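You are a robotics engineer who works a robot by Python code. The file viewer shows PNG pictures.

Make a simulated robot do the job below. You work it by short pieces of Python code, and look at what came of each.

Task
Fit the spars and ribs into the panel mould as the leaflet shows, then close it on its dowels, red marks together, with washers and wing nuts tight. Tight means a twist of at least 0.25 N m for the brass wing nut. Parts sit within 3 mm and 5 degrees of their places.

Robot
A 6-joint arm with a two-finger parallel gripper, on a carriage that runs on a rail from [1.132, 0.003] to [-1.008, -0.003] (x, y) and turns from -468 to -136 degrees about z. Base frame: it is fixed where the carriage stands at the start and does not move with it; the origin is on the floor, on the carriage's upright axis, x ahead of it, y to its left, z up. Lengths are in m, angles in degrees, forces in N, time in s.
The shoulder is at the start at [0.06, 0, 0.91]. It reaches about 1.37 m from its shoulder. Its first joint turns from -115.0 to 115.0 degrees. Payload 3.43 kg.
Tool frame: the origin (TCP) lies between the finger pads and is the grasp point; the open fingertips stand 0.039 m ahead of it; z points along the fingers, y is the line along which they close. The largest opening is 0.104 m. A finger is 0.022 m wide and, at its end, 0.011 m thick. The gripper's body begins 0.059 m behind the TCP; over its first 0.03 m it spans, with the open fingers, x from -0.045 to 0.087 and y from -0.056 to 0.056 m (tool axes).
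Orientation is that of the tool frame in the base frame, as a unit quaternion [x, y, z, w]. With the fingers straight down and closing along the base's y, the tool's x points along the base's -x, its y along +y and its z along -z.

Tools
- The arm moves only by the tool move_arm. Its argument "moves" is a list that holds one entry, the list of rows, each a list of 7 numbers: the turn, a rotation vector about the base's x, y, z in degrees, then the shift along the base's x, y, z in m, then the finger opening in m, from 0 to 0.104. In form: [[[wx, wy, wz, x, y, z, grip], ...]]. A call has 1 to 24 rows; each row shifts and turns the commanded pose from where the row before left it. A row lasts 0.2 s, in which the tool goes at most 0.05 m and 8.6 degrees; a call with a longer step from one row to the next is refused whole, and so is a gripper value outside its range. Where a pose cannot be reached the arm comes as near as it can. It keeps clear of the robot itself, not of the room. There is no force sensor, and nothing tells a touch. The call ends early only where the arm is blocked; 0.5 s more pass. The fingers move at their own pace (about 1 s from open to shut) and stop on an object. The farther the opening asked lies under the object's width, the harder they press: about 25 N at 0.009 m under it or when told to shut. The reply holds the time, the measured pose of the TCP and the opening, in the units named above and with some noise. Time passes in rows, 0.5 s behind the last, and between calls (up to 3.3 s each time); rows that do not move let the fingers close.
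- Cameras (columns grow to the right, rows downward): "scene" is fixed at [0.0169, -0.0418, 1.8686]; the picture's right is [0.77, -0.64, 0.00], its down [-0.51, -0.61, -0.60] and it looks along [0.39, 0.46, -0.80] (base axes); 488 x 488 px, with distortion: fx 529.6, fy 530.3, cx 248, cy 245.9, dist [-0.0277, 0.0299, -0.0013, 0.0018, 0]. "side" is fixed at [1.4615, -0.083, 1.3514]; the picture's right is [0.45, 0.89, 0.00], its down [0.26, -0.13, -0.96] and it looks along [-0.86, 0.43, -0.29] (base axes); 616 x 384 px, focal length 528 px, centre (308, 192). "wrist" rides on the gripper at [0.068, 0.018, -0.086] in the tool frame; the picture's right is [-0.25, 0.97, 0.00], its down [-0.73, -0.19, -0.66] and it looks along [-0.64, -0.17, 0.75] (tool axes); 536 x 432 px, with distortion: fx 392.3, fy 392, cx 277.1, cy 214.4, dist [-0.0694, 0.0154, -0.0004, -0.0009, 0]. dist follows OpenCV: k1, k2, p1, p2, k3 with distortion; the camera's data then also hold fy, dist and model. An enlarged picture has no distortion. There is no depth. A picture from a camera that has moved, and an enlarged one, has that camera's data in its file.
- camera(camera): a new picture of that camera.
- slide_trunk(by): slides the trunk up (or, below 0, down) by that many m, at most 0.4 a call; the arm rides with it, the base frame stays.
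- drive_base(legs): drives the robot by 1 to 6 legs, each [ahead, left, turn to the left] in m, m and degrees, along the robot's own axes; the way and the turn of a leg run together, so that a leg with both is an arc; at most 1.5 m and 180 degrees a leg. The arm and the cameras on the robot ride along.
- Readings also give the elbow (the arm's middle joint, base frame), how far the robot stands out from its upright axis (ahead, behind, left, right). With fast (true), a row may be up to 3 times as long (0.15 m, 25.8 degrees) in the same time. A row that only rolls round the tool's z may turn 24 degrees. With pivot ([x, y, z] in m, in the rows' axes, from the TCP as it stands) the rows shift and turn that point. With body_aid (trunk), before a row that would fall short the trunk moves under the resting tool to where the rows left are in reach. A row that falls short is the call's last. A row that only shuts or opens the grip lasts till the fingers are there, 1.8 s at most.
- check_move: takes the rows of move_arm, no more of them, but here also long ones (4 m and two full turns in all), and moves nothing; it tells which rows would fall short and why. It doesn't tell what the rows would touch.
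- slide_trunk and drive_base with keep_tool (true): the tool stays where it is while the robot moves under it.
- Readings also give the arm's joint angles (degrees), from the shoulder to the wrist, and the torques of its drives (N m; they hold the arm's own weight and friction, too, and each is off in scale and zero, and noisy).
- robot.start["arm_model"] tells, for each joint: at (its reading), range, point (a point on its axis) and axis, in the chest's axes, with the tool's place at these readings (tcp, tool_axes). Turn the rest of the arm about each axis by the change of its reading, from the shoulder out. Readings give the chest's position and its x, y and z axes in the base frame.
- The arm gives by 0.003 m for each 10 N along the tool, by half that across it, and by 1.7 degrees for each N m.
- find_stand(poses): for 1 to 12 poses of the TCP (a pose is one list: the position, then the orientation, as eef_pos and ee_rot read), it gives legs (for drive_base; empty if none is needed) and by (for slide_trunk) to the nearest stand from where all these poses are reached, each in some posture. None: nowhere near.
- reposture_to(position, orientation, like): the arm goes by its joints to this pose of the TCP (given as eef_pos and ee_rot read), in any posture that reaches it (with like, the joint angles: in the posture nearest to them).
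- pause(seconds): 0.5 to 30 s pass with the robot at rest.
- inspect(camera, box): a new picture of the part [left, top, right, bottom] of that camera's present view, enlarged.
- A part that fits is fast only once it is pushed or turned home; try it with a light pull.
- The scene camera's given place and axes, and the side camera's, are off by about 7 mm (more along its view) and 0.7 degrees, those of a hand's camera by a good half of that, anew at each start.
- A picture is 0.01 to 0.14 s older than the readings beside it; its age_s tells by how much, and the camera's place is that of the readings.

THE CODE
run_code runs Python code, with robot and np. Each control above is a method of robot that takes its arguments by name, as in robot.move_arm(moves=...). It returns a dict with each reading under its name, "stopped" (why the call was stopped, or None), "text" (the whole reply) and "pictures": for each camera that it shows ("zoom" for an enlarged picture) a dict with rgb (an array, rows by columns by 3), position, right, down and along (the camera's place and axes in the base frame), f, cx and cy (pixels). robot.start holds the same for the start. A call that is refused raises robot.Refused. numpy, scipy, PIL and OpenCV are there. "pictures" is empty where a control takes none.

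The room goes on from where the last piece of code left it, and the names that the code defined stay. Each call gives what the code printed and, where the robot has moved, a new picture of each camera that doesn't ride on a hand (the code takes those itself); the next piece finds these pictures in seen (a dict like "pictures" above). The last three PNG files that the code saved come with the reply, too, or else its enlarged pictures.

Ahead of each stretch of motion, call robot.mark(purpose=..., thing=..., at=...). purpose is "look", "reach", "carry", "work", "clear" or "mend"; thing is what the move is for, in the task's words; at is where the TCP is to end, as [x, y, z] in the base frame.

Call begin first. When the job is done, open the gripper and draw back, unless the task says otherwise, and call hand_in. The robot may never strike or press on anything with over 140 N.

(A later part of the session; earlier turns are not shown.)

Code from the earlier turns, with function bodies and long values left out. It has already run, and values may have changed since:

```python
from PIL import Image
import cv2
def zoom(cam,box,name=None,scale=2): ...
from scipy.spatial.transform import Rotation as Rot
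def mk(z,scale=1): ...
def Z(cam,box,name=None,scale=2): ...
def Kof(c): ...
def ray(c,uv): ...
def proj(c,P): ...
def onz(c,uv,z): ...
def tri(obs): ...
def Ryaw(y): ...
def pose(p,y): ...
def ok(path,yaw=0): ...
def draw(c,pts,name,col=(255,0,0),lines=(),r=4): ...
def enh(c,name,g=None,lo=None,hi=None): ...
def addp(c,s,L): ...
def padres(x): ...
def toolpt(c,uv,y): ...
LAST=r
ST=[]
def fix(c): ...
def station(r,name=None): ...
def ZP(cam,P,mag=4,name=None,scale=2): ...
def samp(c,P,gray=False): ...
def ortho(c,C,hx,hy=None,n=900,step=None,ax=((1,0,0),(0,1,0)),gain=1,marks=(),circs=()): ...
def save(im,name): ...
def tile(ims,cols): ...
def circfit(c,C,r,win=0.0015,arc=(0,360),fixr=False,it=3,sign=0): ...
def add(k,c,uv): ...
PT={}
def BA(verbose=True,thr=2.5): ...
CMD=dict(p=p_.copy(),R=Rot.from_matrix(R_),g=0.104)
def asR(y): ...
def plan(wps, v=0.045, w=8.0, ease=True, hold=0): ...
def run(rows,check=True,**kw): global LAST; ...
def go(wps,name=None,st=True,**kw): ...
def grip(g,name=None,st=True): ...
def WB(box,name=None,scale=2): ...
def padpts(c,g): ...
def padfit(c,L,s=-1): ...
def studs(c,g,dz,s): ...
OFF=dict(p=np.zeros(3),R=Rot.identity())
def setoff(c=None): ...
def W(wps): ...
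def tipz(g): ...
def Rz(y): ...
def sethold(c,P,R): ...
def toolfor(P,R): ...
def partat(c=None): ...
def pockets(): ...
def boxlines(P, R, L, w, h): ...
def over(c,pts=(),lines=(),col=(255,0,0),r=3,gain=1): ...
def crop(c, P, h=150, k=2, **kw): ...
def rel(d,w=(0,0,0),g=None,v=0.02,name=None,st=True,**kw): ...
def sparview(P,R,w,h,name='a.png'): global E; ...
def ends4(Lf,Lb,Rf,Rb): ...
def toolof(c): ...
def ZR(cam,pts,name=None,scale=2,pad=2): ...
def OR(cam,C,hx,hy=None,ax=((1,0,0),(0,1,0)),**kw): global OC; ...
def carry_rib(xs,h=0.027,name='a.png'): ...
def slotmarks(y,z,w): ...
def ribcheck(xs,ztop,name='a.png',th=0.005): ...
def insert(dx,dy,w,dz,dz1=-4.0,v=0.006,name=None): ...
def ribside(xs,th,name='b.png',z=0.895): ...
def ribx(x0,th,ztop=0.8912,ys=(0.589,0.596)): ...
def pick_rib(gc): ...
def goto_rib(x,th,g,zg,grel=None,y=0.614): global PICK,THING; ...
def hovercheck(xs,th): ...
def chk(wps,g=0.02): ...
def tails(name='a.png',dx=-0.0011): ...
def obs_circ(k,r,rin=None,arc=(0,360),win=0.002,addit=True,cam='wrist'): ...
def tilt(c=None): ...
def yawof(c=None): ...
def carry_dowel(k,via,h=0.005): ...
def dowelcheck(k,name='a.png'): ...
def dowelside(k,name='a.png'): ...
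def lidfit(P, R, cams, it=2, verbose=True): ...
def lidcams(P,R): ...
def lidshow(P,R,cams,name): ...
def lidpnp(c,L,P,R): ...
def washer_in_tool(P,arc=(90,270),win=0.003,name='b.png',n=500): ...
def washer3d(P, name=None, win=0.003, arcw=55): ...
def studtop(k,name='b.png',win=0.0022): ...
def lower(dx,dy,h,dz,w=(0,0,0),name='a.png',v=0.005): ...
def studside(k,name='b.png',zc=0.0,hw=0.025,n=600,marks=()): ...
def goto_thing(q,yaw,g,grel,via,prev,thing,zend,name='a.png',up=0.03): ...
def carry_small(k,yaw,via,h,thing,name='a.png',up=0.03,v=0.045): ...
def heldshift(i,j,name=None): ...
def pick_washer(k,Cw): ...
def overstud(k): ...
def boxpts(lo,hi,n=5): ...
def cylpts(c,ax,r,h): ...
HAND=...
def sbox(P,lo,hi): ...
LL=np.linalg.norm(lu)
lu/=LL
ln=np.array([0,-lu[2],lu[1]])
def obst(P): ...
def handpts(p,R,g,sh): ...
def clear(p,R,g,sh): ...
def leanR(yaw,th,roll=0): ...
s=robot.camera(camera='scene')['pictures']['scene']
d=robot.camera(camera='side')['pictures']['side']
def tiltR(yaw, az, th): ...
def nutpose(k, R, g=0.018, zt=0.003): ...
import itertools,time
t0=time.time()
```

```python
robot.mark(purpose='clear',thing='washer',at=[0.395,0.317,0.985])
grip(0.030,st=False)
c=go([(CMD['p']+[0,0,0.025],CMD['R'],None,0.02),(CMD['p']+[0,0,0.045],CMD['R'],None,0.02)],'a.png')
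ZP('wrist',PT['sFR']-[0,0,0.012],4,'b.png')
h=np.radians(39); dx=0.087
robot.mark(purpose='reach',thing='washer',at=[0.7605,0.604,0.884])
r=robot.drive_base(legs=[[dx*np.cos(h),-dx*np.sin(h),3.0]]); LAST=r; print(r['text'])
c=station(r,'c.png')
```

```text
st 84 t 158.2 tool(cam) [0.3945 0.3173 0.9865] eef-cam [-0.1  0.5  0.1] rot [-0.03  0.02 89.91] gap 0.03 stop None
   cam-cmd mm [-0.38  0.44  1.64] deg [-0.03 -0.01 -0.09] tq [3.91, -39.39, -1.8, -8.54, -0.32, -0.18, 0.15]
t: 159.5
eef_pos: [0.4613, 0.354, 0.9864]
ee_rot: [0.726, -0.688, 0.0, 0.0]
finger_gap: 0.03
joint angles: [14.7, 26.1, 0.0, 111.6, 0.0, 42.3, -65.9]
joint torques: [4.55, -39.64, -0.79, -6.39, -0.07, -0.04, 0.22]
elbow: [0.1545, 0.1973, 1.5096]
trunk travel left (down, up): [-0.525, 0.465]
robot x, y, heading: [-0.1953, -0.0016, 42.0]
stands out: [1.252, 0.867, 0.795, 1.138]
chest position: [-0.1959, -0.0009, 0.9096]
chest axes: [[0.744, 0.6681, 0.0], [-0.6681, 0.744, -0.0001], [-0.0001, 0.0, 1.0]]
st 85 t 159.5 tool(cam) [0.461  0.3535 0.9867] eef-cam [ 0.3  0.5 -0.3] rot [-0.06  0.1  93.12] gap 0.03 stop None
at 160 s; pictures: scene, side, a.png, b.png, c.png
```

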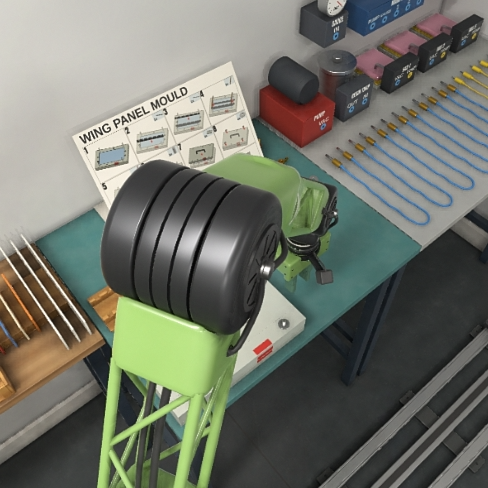

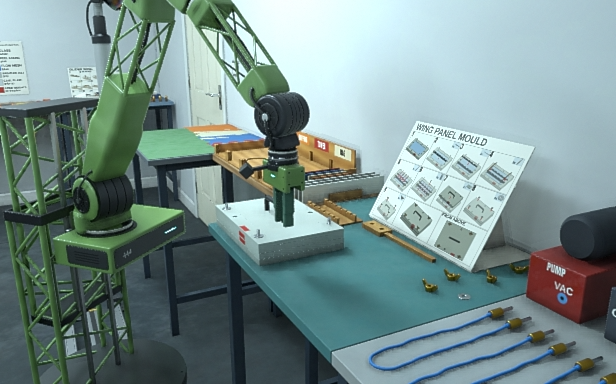

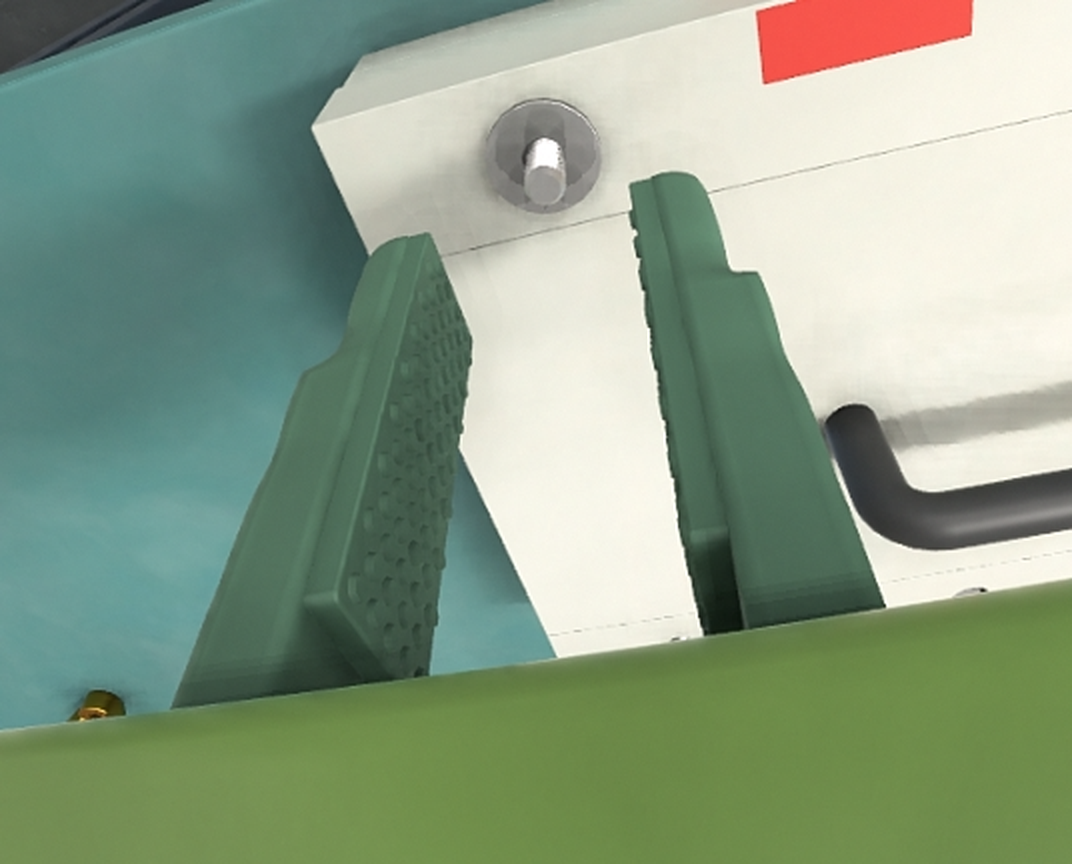

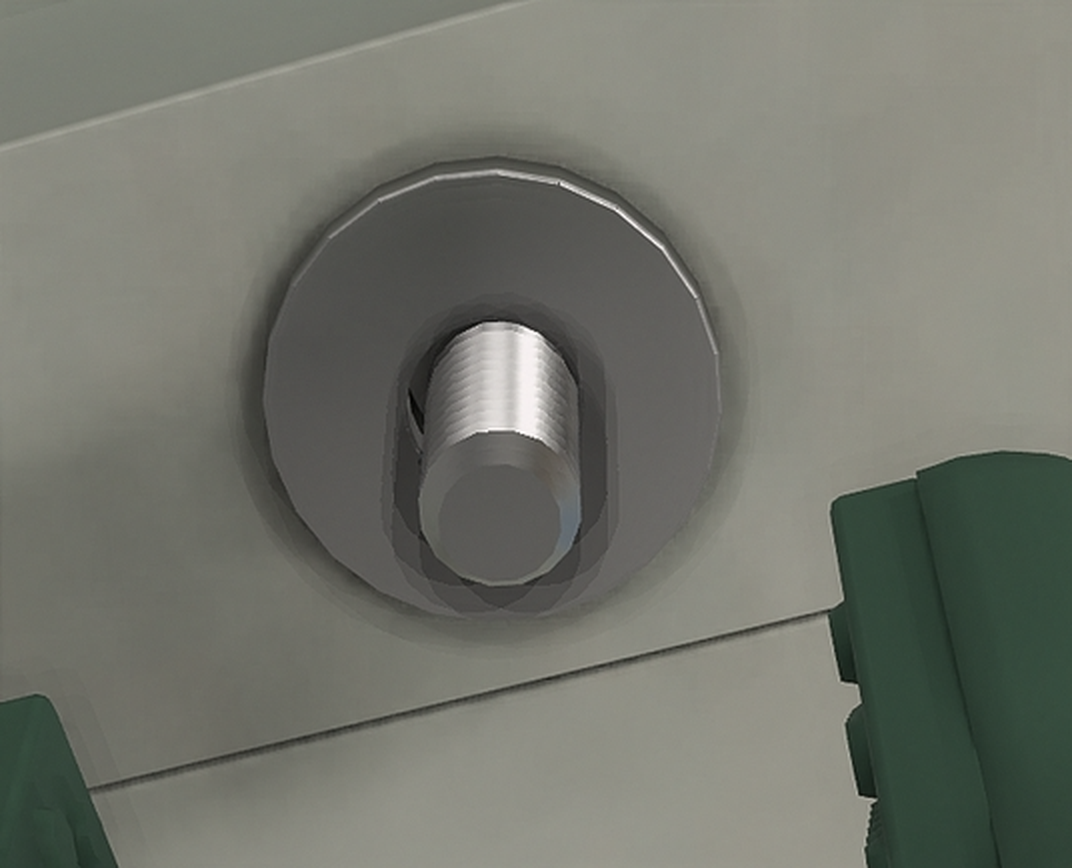

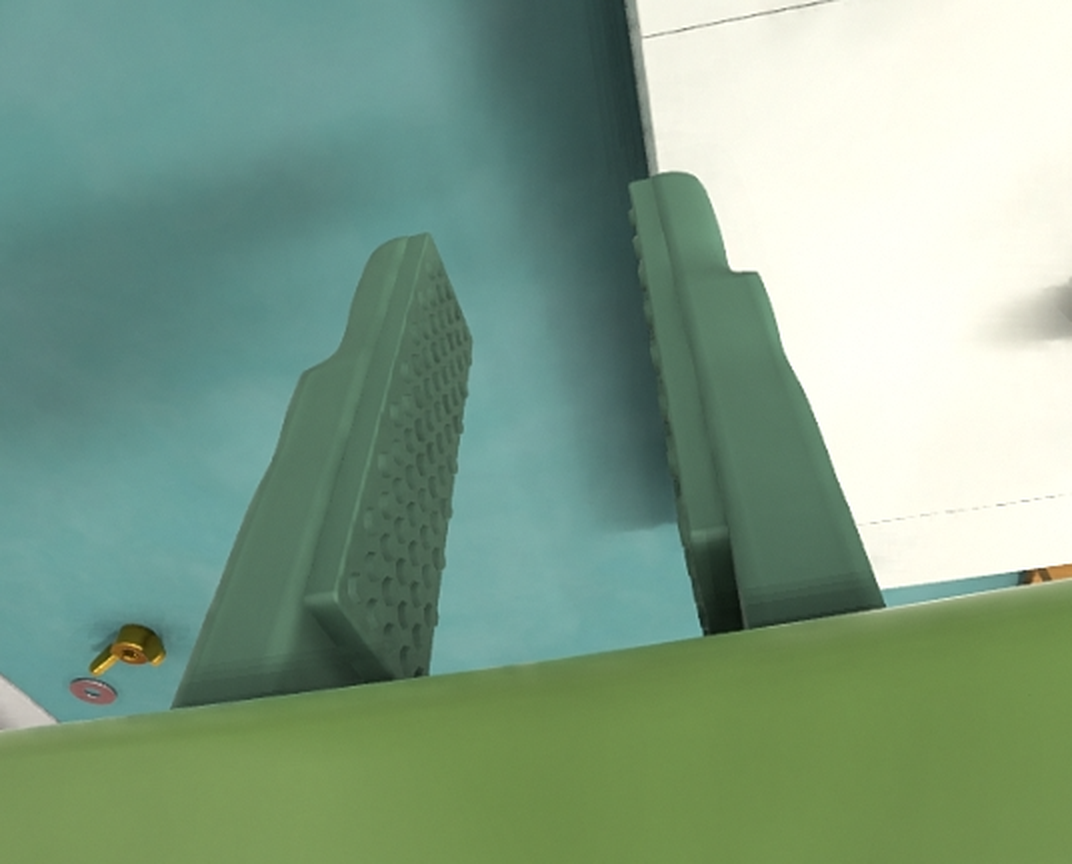

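```python
CMD['p']=np.array([0.4615,0.3533,0.9848]); CMD['R']=Ryaw(93.1); CMD['g']=0.030
q=np.array([0.7605,0.6045,0.900]); p0=CMD['p']+OFF['p']
s=p0+(q-p0)*0.88
c=go(W([((s[0],s[1],0.945),Ryaw(90.3),None),((q[0],q[1],0.92),Ryaw(90),None,0.035),(q,Ryaw(90),None,0.016)]),'a.png')
Cw=washer3d(PT['w4'],'b.png'); print(Cw)
```

```text
st 86 t 162.3 tool(cam) [0.7607 0.6049 0.8978] eef-cam [ 0.   0.3 -0. ] rot [ 0.11  0.03 89.82] gap 0.03 stop None
   cam-cmd mm [ 0.19  0.91 -0.19] deg [ 0.05  0.09 -0.18] tq [3.44, -72.21, -1.19, -12.86, -0.31, 0.01, 0.47]
washer r 4.436 11.916 e 0.000 rel tcp [ -0.19   1.6  -36.  ] in tool [-1.57  0.14 36.  ]
[0.7605 0.6065 0.8618]
at 162 s; pictures: scene, side, a.png, b.png
```

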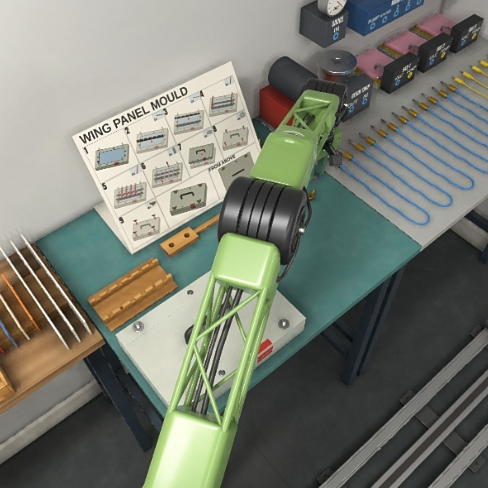

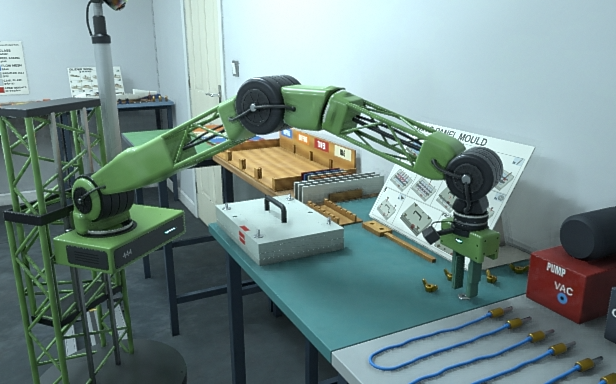

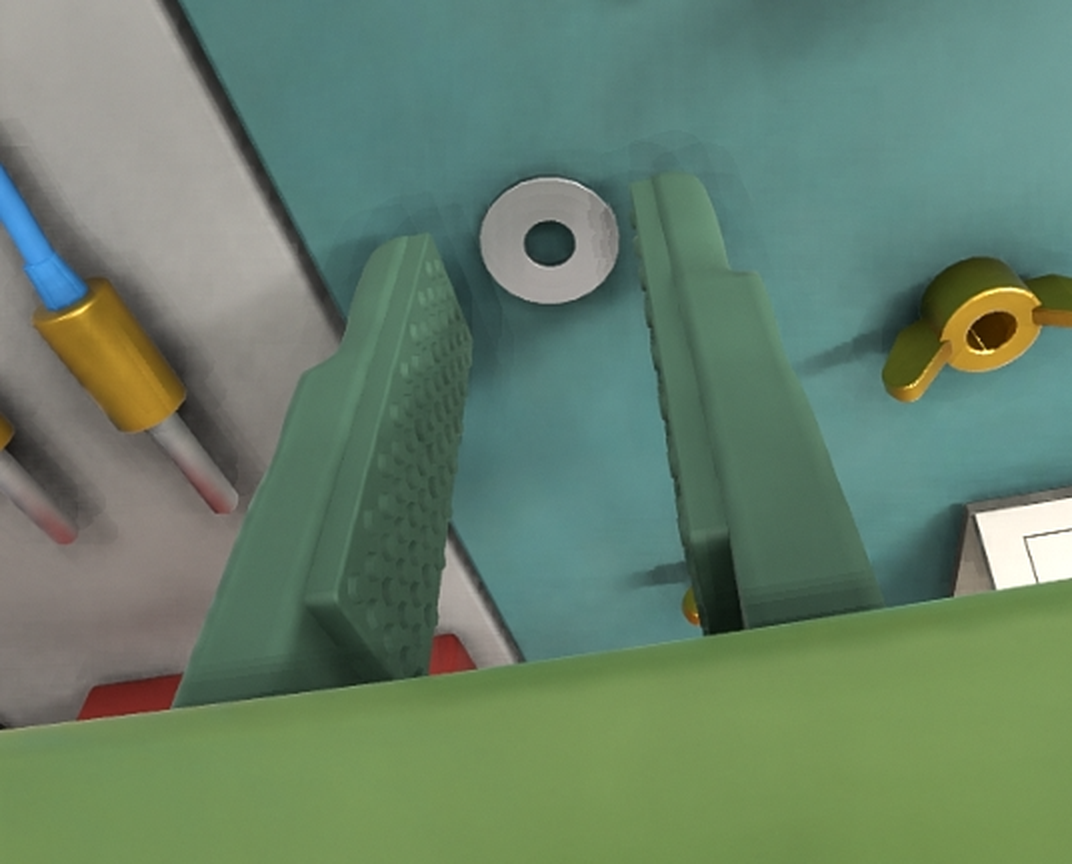

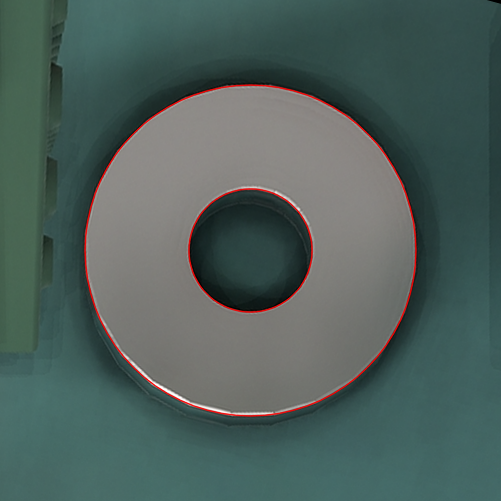

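```python
cn2=ZR('wrist',[PT['n2']+np.array([a*0.024,b*0.016,z]) for a in(-1,1) for b in(-1,1) for z in(-0.011,0.008)],'c.png')
c=pick_washer('w4',Cw); i0=len(ST)-1
```

```text
st 87 t 163.4 tool(cam) [0.7607 0.6057 0.8857] eef-cam [-0.5 -0.1 -0.4] rot [ 0.1   0.02 89.86] gap 0.0296 stop None
   cam-cmd mm [0.37 0.12 2.92] deg [ 0.06  0.08 -0.14] tq [1.03, -65.13, -0.73, -8.8, 0.11, 0.15, 0.42]
washer r 4.434 11.910 e 0.017 rel tcp [  0.41   0.78 -23.92] in tool [-0.76 -0.44 23.92]
st 88 t 163.9 tool(cam) [0.7598 0.6061 0.8852] eef-cam [0.3 0.6 0.2] rot [-0.06 -0.   89.94] gap 0.0234 stop None
   cam-cmd mm [-0.49  0.51  2.38] deg [-0.04 -0.04 -0.06] tq [3.65, -68.24, -1.25, -10.46, -0.21, -0.01, 0.39]
washer r 4.444 11.938 e 0.001 rel tcp [  0.17   0.22 -22.66] in tool [-0.24 -0.15 22.66]
held at [-0.24 -0.15 22.66] [  0.06   0.   -89.94]
at 164 s; pictures: scene, side, c.png, b.png
```

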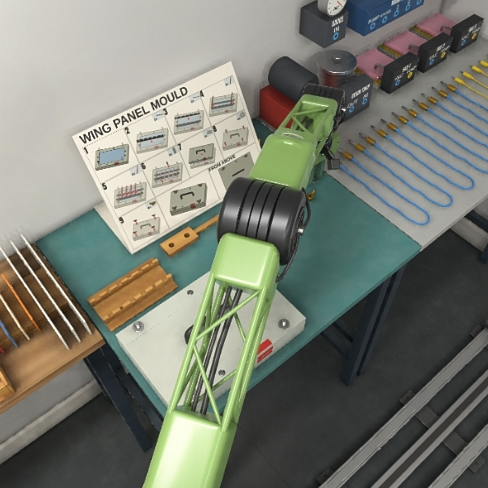

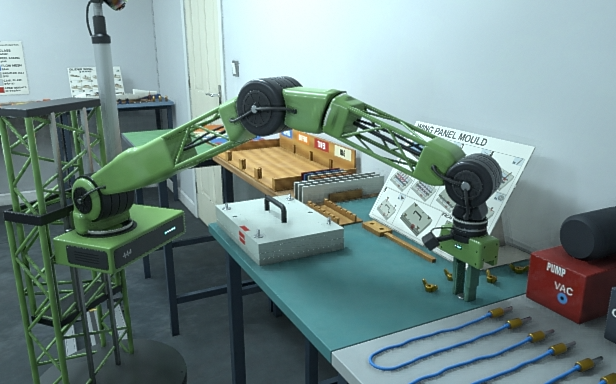

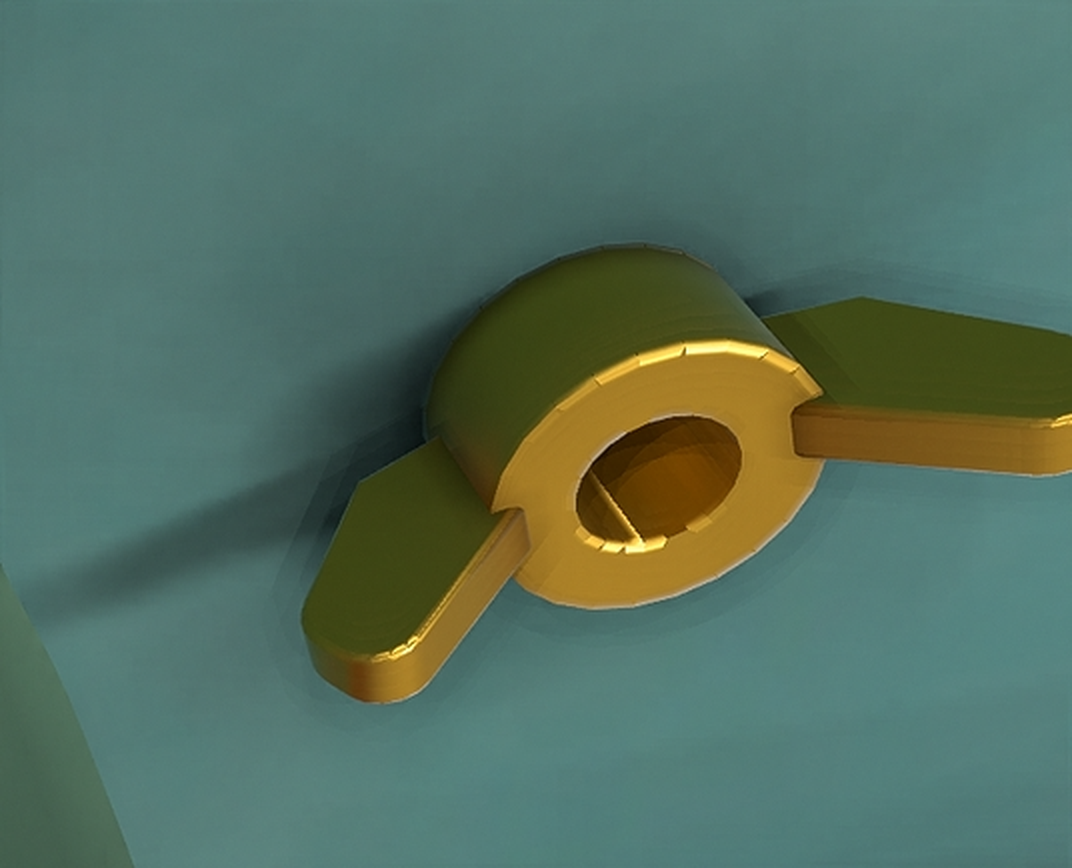

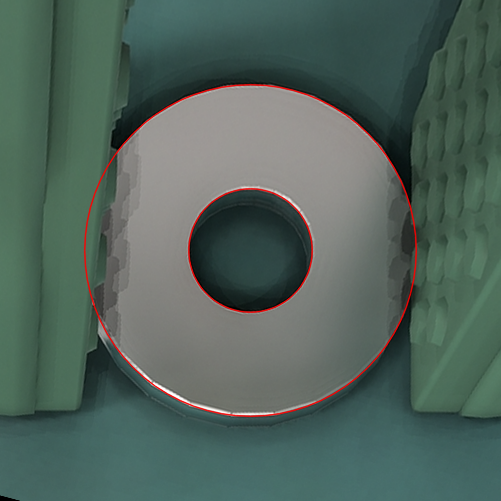

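```python
c=carry_small('sBR',90,[(0.08,0.95),(0.5,0.99),(0.96,0.995)],0.034,'washer',name='a.png',up=0.035,v=0.04)
d=overstud('sBR')
```

```text
st 89 t 167.1 tool(cam) [0.3943 0.5052 0.9867] eef-cam [0.2 0.7 0.6] rot [-0.07 -0.06 89.83] gap 0.0234 stop None
   cam-cmd mm [0.91 1.85 1.18] deg [-0.01 -0.08 -0.17] tq [3.75, -43.48, 1.47, -12.01, -0.09, 0.11, 0.08]
stud sBR [1.32 0.42 0.  ] 2.98 0.013
held minus stud [-0.38  0.92 33.18]
at 167 s; pictures: scene, side, a.png, b.png
```

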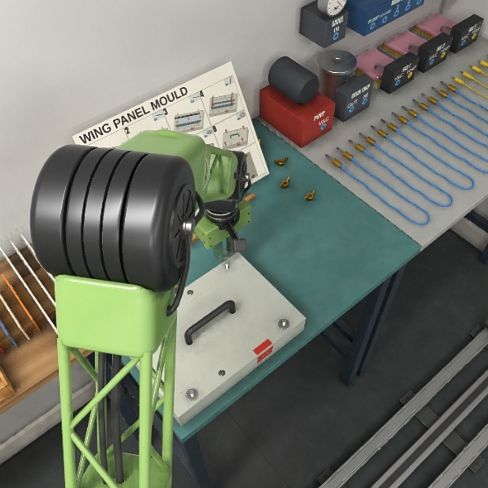

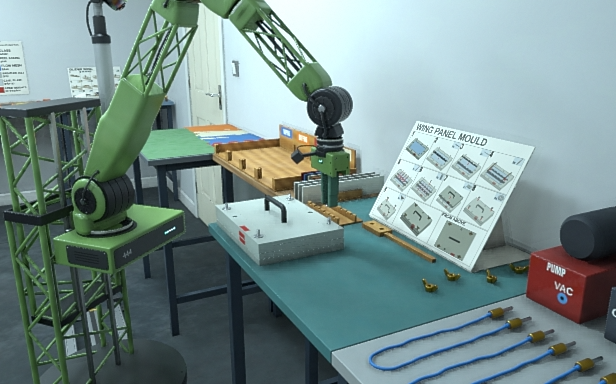

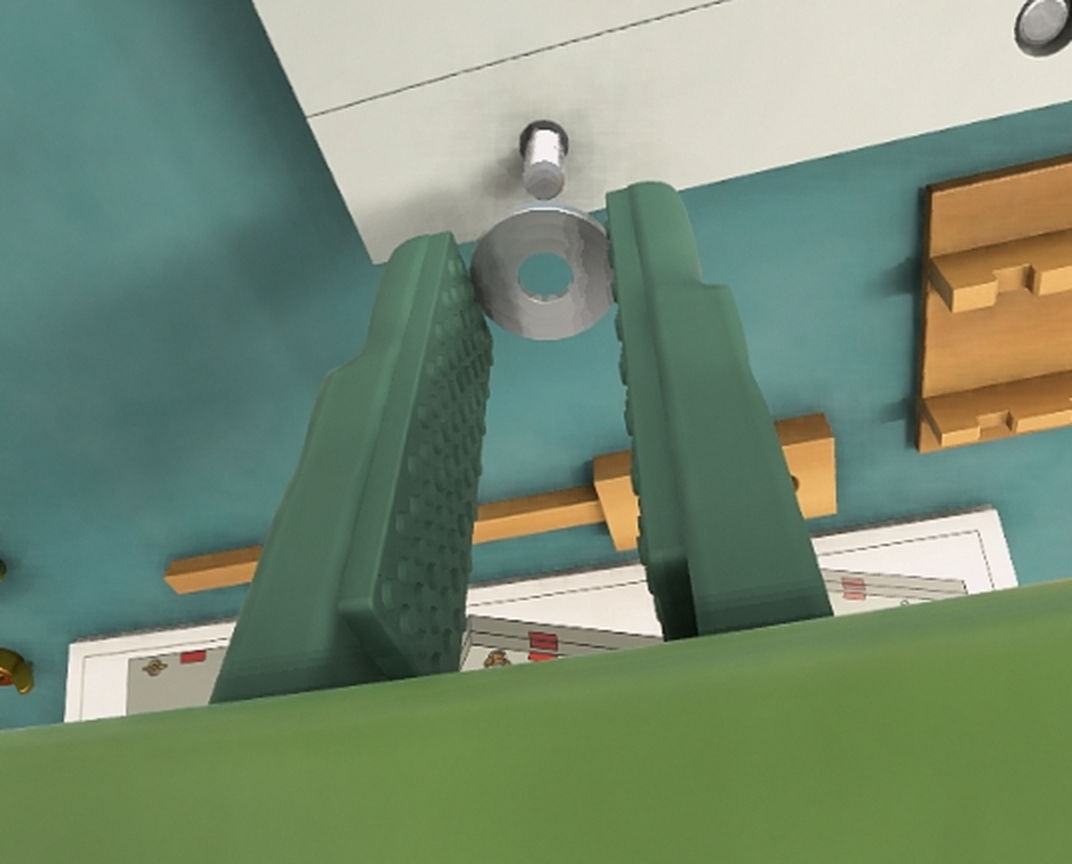

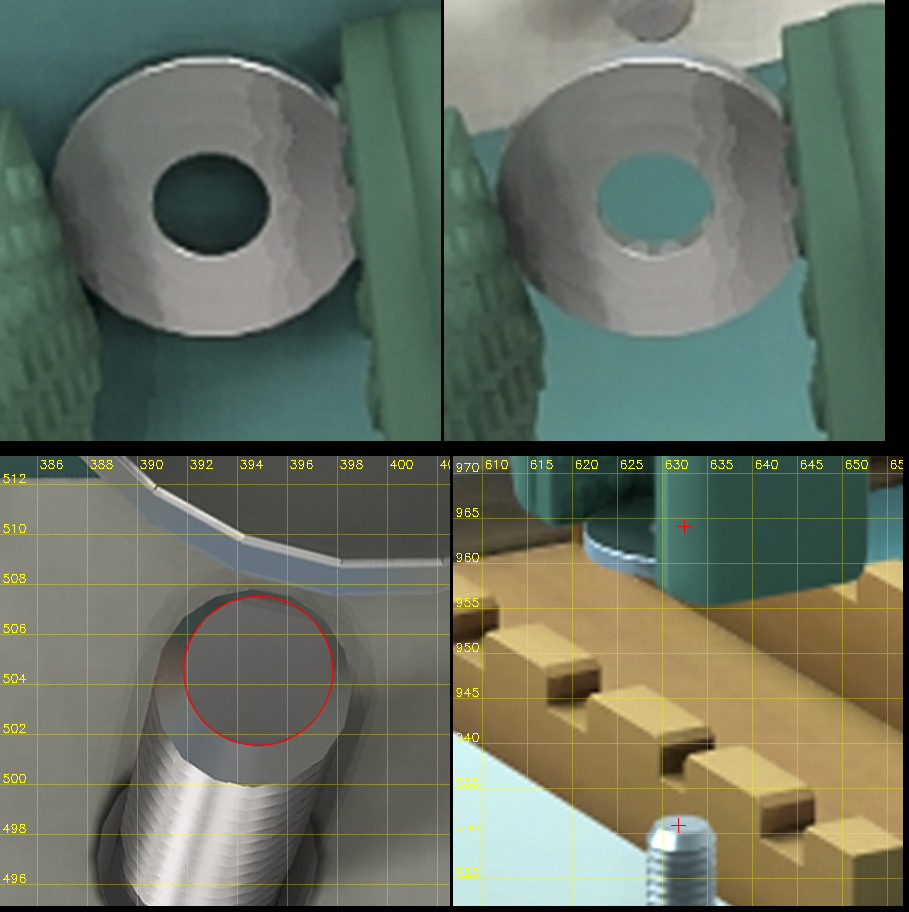

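```python
c=lower(-d[0],-d[1],d[2]-2,-45.6,v=0.004)
```

```text
st 90 t 169.3 tool(cam) [0.3937 0.503  0.9415] eef-cam [-0.2 -0.  -0.3] rot [ 0.    0.13 89.8 ] gap 0.0234 stop None
   cam-cmd mm [-0.07  0.56  1.6 ] deg [-0.08  0.09 -0.2 ] tq [2.73, -43.83, 0.48, -8.21, -0.06, 0.24, 0.47]
at 169 s; pictures: scene, side, a.png
```

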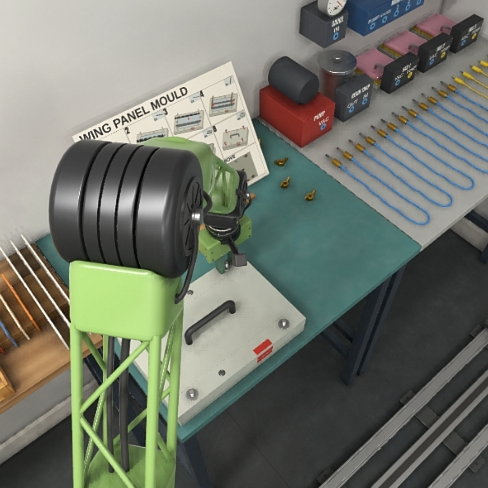

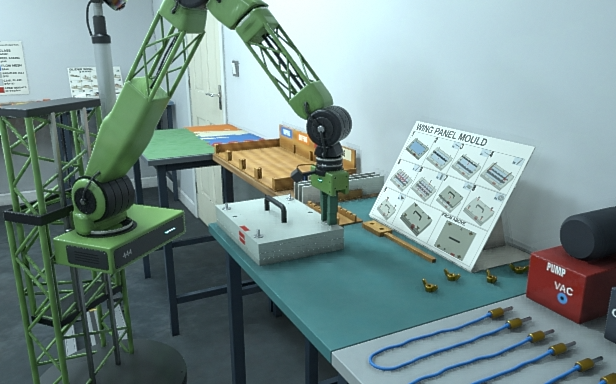

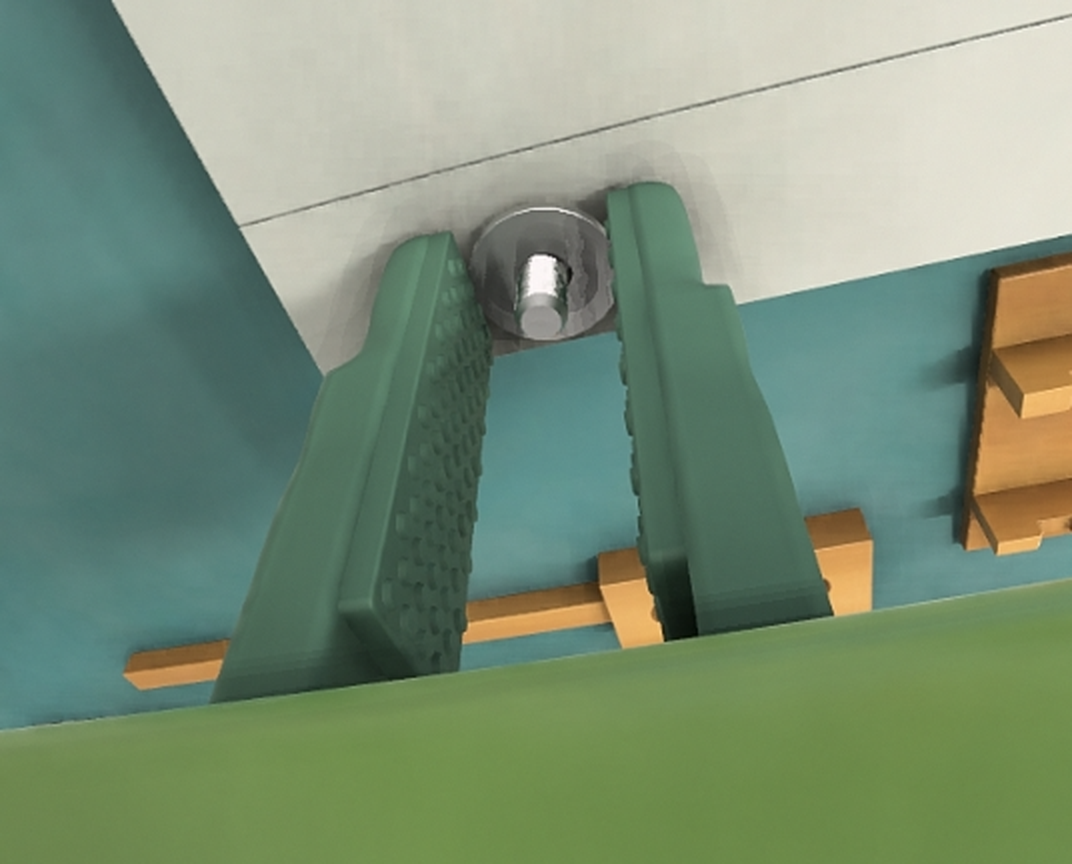

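```python
c=goto_thing([0.7068,0.563,0.912],185,0.030,0.030,[(0.15,0.985),(0.85,0.965)],'washer','wing nut',0.887,up=0.03)
im=OR('wrist',PT['n1'],0.026,n=800,step=0.005); save(im,'b.png')
ZP('scene',PT['sBR'],6,'c.png')
```

```text
st 91 t 173.4 tool(cam) [0.7073 0.5635 0.9116] eef-cam [-0.4  0.6  0.3] rot [   0.07   -0.27 -175.04] gap 0.0297 stop None
   cam-cmd mm [0.54 1.   1.65] deg [-0.17 -0.05 -0.04] tq [2.78, -66.27, -2.27, -13.79, 0.0, -0.15, 0.56]
at 173 s; pictures: scene, side, a.png, b.png, c.png
```

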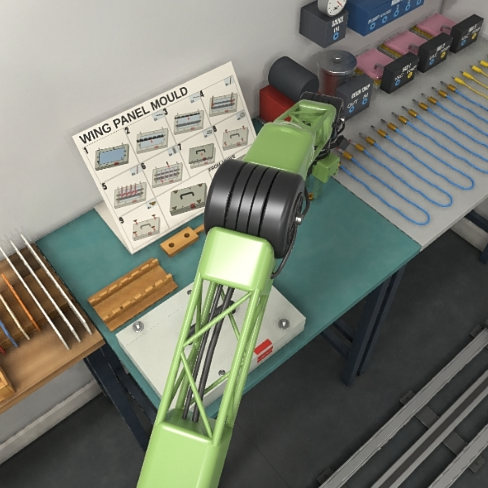

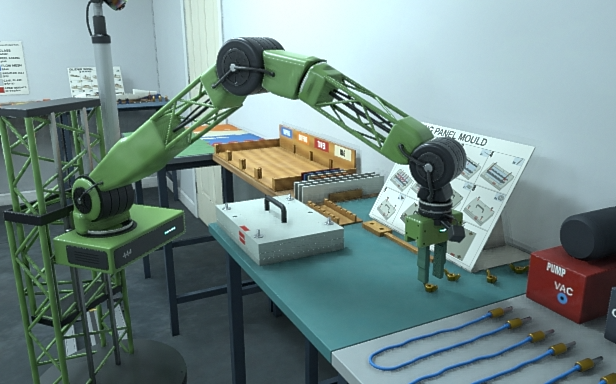

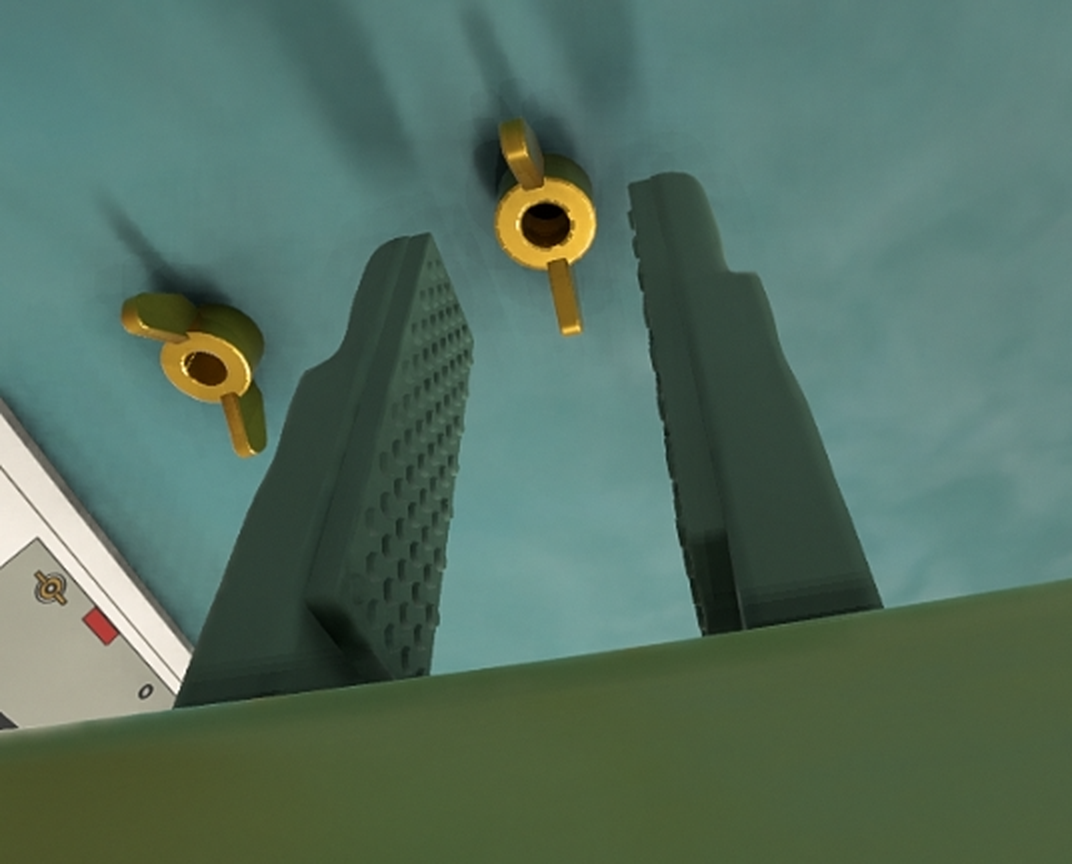

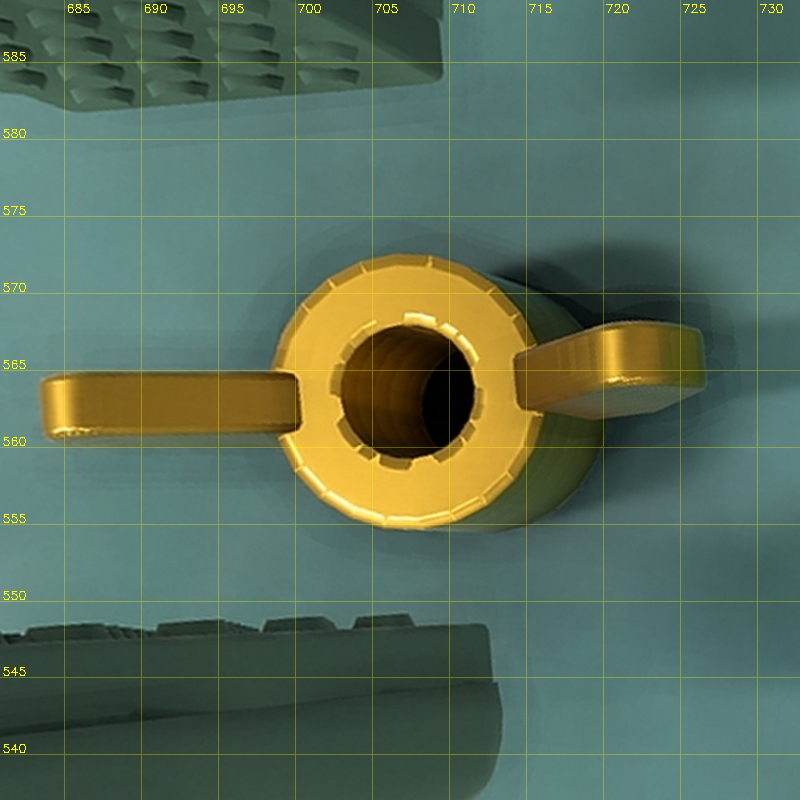

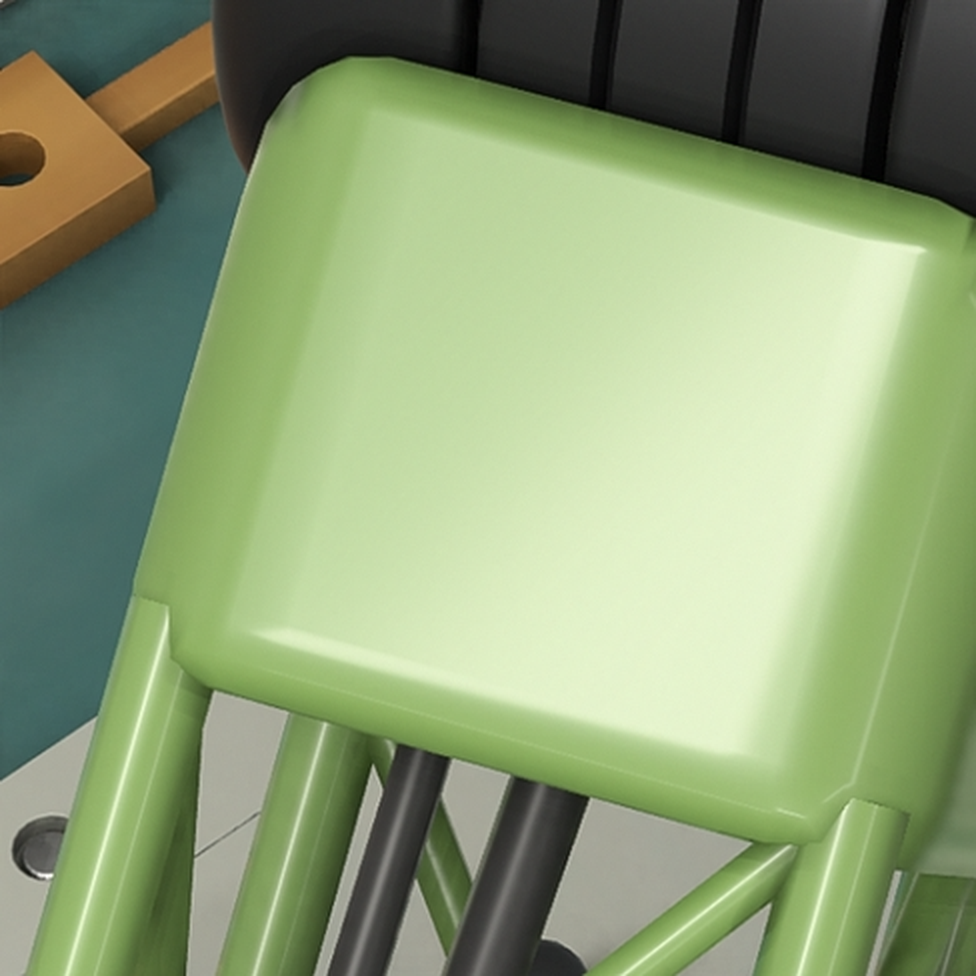

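```python
NR=dict(i=0.0043,o=0.0089)
def nutfit(P,name=None,win=0.002,wing=None,hw=0.024,size=True):
    c=ZR('wrist',[P+np.array([a,b,0])*0.012 for a in(-1,1) for b in(-1,1)],pad=4)
    C,r_,e=circfit(c,P,NR['i'],win=win); C,r_,e=circfit(c,C,NR['i'],win=0.0005)
    v=C-c['p']; az=np.degrees(np.arctan2(v[1],v[0]))
    a=np.radians(np.r_[np.linspace(az-80,az-30,30),np.linspace(az+30,az+80,30)]); D=np.stack([np.cos(a),np.sin(a),0*a],1); t=np.linspace(-.0007,.0007,57); r0=r_*NR['o']/NR['i']
    I=cv2.GaussianBlur(samp(c,C+D[:,None,:]*(r0+t)[None,:,None]),(0,0),sigmaX=2,sigmaY=.5); g=np.abs(np.gradient(I[...,0]-I[...,2],axis=1)); g[:,:3]=0; g[:,-3:]=0
    rr=r0+t[g.argmax(1)]; ro=(np.median(rr[:30])+np.median(rr[30:]))/2
    k=NR['i']/r_ if size else 1
    C3=c['p']+v*k
    print('nut r %.3f %.3f e %.3f'%(r_*1000,ro*1000,e),'C',C.round(4),'C3',C3.round(4),'rel tcp',((C3-c['tp'])*1000).round(2),'in tool',(c['tR'].T@(C3-c['tp'])*1000).round(2))
    if name: save(ortho(c,C,0.012,n=600,circs=[(C,r_),(C,ro)]),name)
    return C3
Cn=nutfit(PT['n1']+[0.0005,0.0006,0],'b.png',size=False)
save(studside('sBR',None,zc=-0.012,hw=0.02),'c.png')
```

```text
nut r 4.362 8.928 e 0.001 C [0.7072 0.5636 0.8713] C3 [0.7072 0.5636 0.8713] rel tcp [ -0.09   0.09 -40.36] in tool [-0.11 -0.22 40.36]
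at 173 s; pictures: b.png, c.png
```

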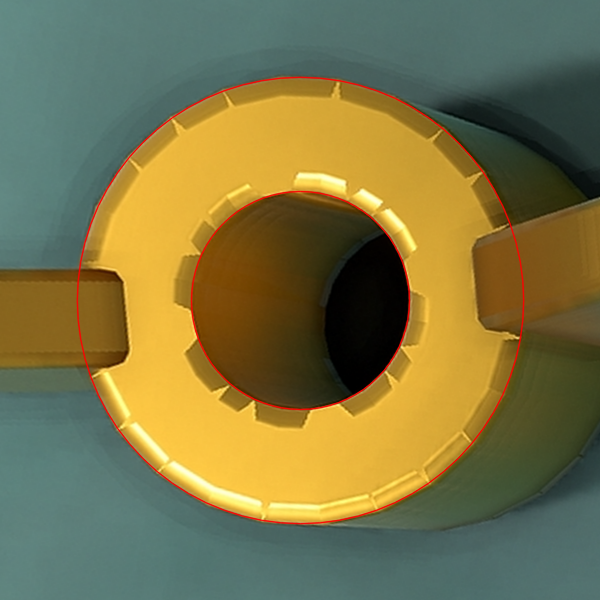

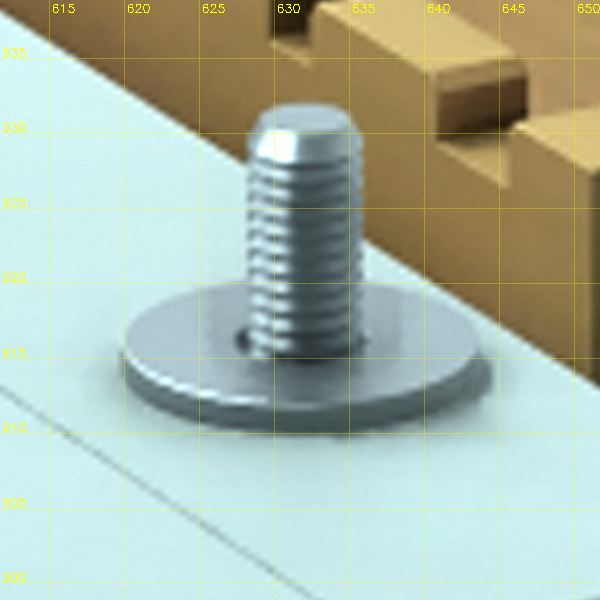

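```python
NR.update(i=0.004362,o=0.008928)
c=fix(ST[-1]['full']); d=(Cn-c['tp'])*1000
c=fix(rel((d[0],d[1],d[2]+16.0),w=(0,0,0.8),v=0.010))
Cn=nutfit(PT['n1']+[0.0004,0.0006,0]); t=c['tR'].T@(Cn-c['tp'])*1000; assert abs(t[0])<1.8 and abs(t[1])<2
c=fix(grip(0.007,'a.png'))
Cn=nutfit(c['tp']+c['tR']@np.array([t[0],0,t[2]])/1000,'b.png')
save(OR('side',Cn,0.03,0.03,ax=((0.6,0.8,0),(0,0,1)),n=600,gain=1.3,step=0.005),'c.png')
```

```text
st 92 t 174.7 tool(cam) [0.7064 0.5636 0.8878] eef-cam [ 0.2 -0.2 -0.5] rot [   0.12   -0.12 -174.52] gap 0.0297 stop None
   cam-cmd mm [-0.3   0.97  2.21] deg [-0.07 -0.09 -0.32] tq [2.62, -66.01, -3.3, -9.69, 0.21, -0.1, 0.29]
nut r 4.367 8.938 e 0.001 C [0.7068 0.5643 0.8713] C3 [0.7069 0.5643 0.8714] rel tcp [  0.45   0.72 -16.44] in tool [ 0.5  -0.7  16.44]
st 93 t 175.4 tool(cam) [0.7069 0.5634 0.887 ] eef-cam [-0.2 -0.  -0.1] rot [   0.12   -0.18 -174.02] gap 0.0179 stop None
   cam-cmd mm [0.21 0.84 1.35] deg [-0.11 -0.09  0.18] tq [3.74, -66.23, -2.14, -12.59, -0.11, 0.07, 0.32]
nut r 4.384 8.935 e 0.006 C [0.7071 0.5635 0.8705] C3 [0.7074 0.5635 0.8711] rel tcp [  0.53   0.05 -15.93] in tool [ 0.51 -0.03 15.93]
at 175 s; pictures: scene, side, a.png, b.png, c.png
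```

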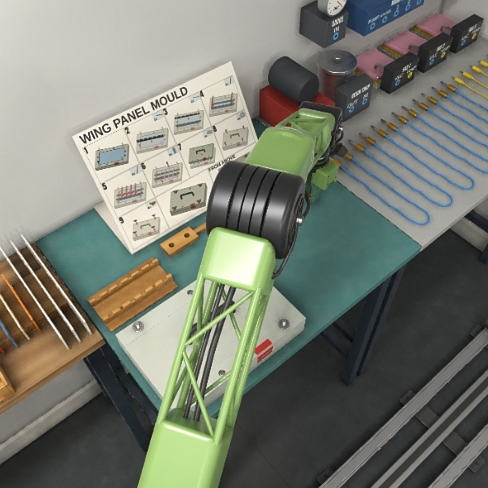

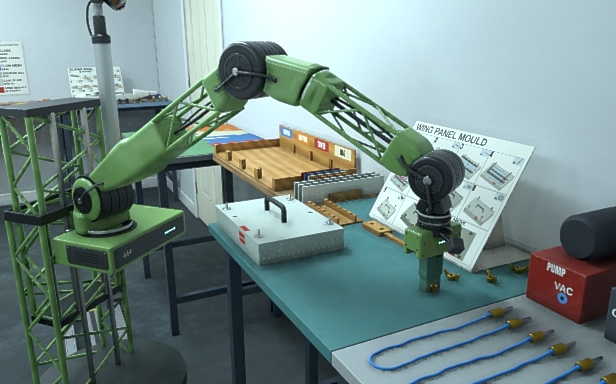

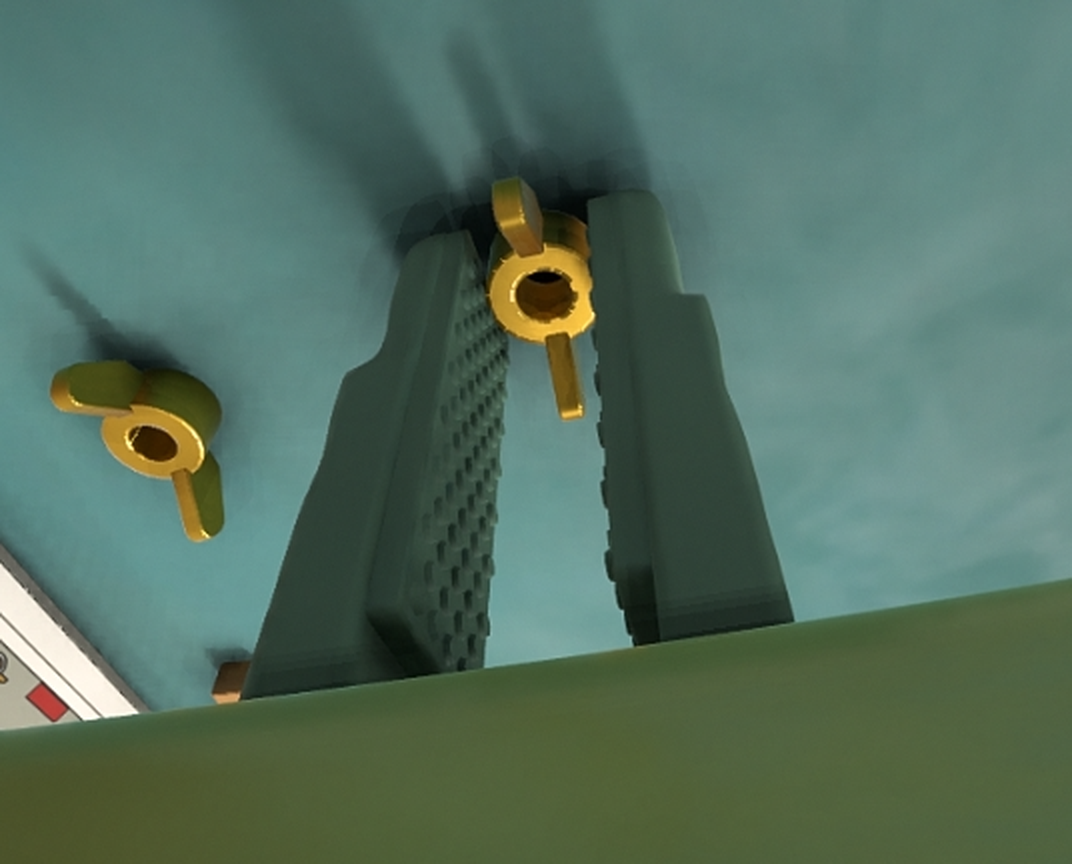

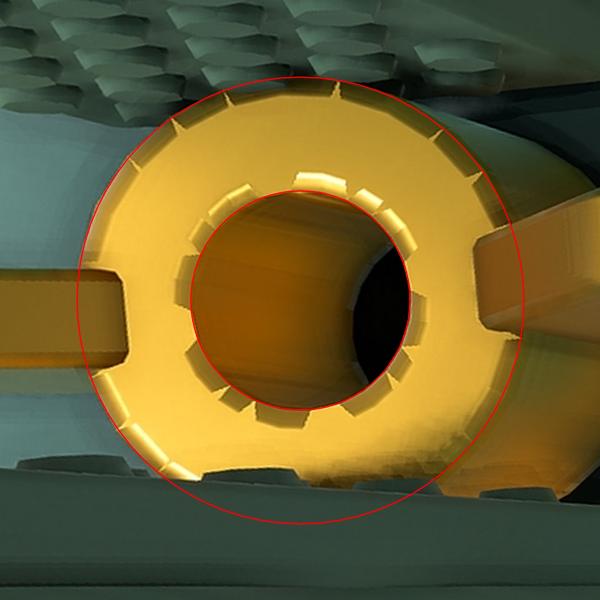

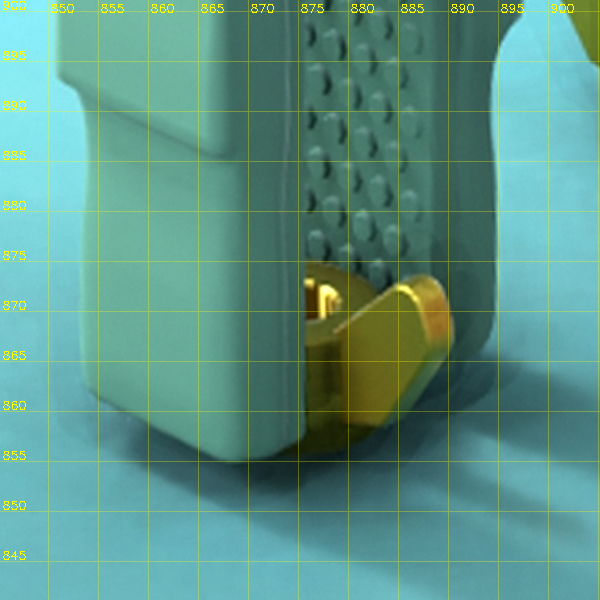

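```python
sethold(c,Cn-[0,0,0.011],Rz(0)); i0=len(ST)-1
LC=np.array([0.475,0.70,0.8652])+lu*0.055
save(OR('scene',LC,0.22,0.058,ax=((1,-0.03,0),lu),n=1400),'c.png')
c=carry_small('sFR',192,[(0.08,0.95),(0.5,0.995),(0.95,1.003)],0.036,'wing nut',name='a.png',up=0.035,v=0.04)
d=overstud('sFR'); print(LAST['text'])
```

```text
held at [ 0.49 -0.05 26.93] [ -0.12   0.18 174.02]
st 94 t 178.7 tool(cam) [0.3934 0.3177 0.9924] eef-cam [-0.3 -0.1 -0.1] rot [  -0.05    0.36 -168.09] gap 0.0179 stop None
   cam-cmd mm [ 0.17 -0.45  0.68] deg [ 0.24  0.06 -0.09] tq [3.7, -33.4, -1.51, -10.11, 0.07, 0.17, 0.45]
stud sFR [ 1.11 -0.45  0.  ] 2.97 0.012
held minus stud [-0.98 -0.38 34.68]
t: 178.7
eef_pos: [0.3931, 0.3176, 0.9923]
ee_rot: [0.995, 0.105, 0.0, -0.001]
finger_gap: 0.0179
joint angles: [14.9, 20.8, 0.0, 120.7, 0.4, 38.4, -165.2]
joint torques: [3.7, -33.4, -1.51, -10.11, 0.07, 0.17, 0.45]
elbow: [0.1042, 0.1683, 1.5386]
joints allow a turn about the tool's z of: [330.0, 0.0]
trunk travel left (down, up): [-0.525, 0.465]
robot x, y, heading: [-0.1963, 0.0012, 41.9]
stands out: [1.252, 0.867, 0.795, 1.138]
chest position: [-0.1957, -0.001, 0.9097]
chest axes: [[0.744, 0.6682, 0.0001], [-0.6682, 0.744, 0.0], [-0.0001, 0.0, 1.0]]
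at 179 s; pictures: scene, side, c.png, a.png, b.png
```

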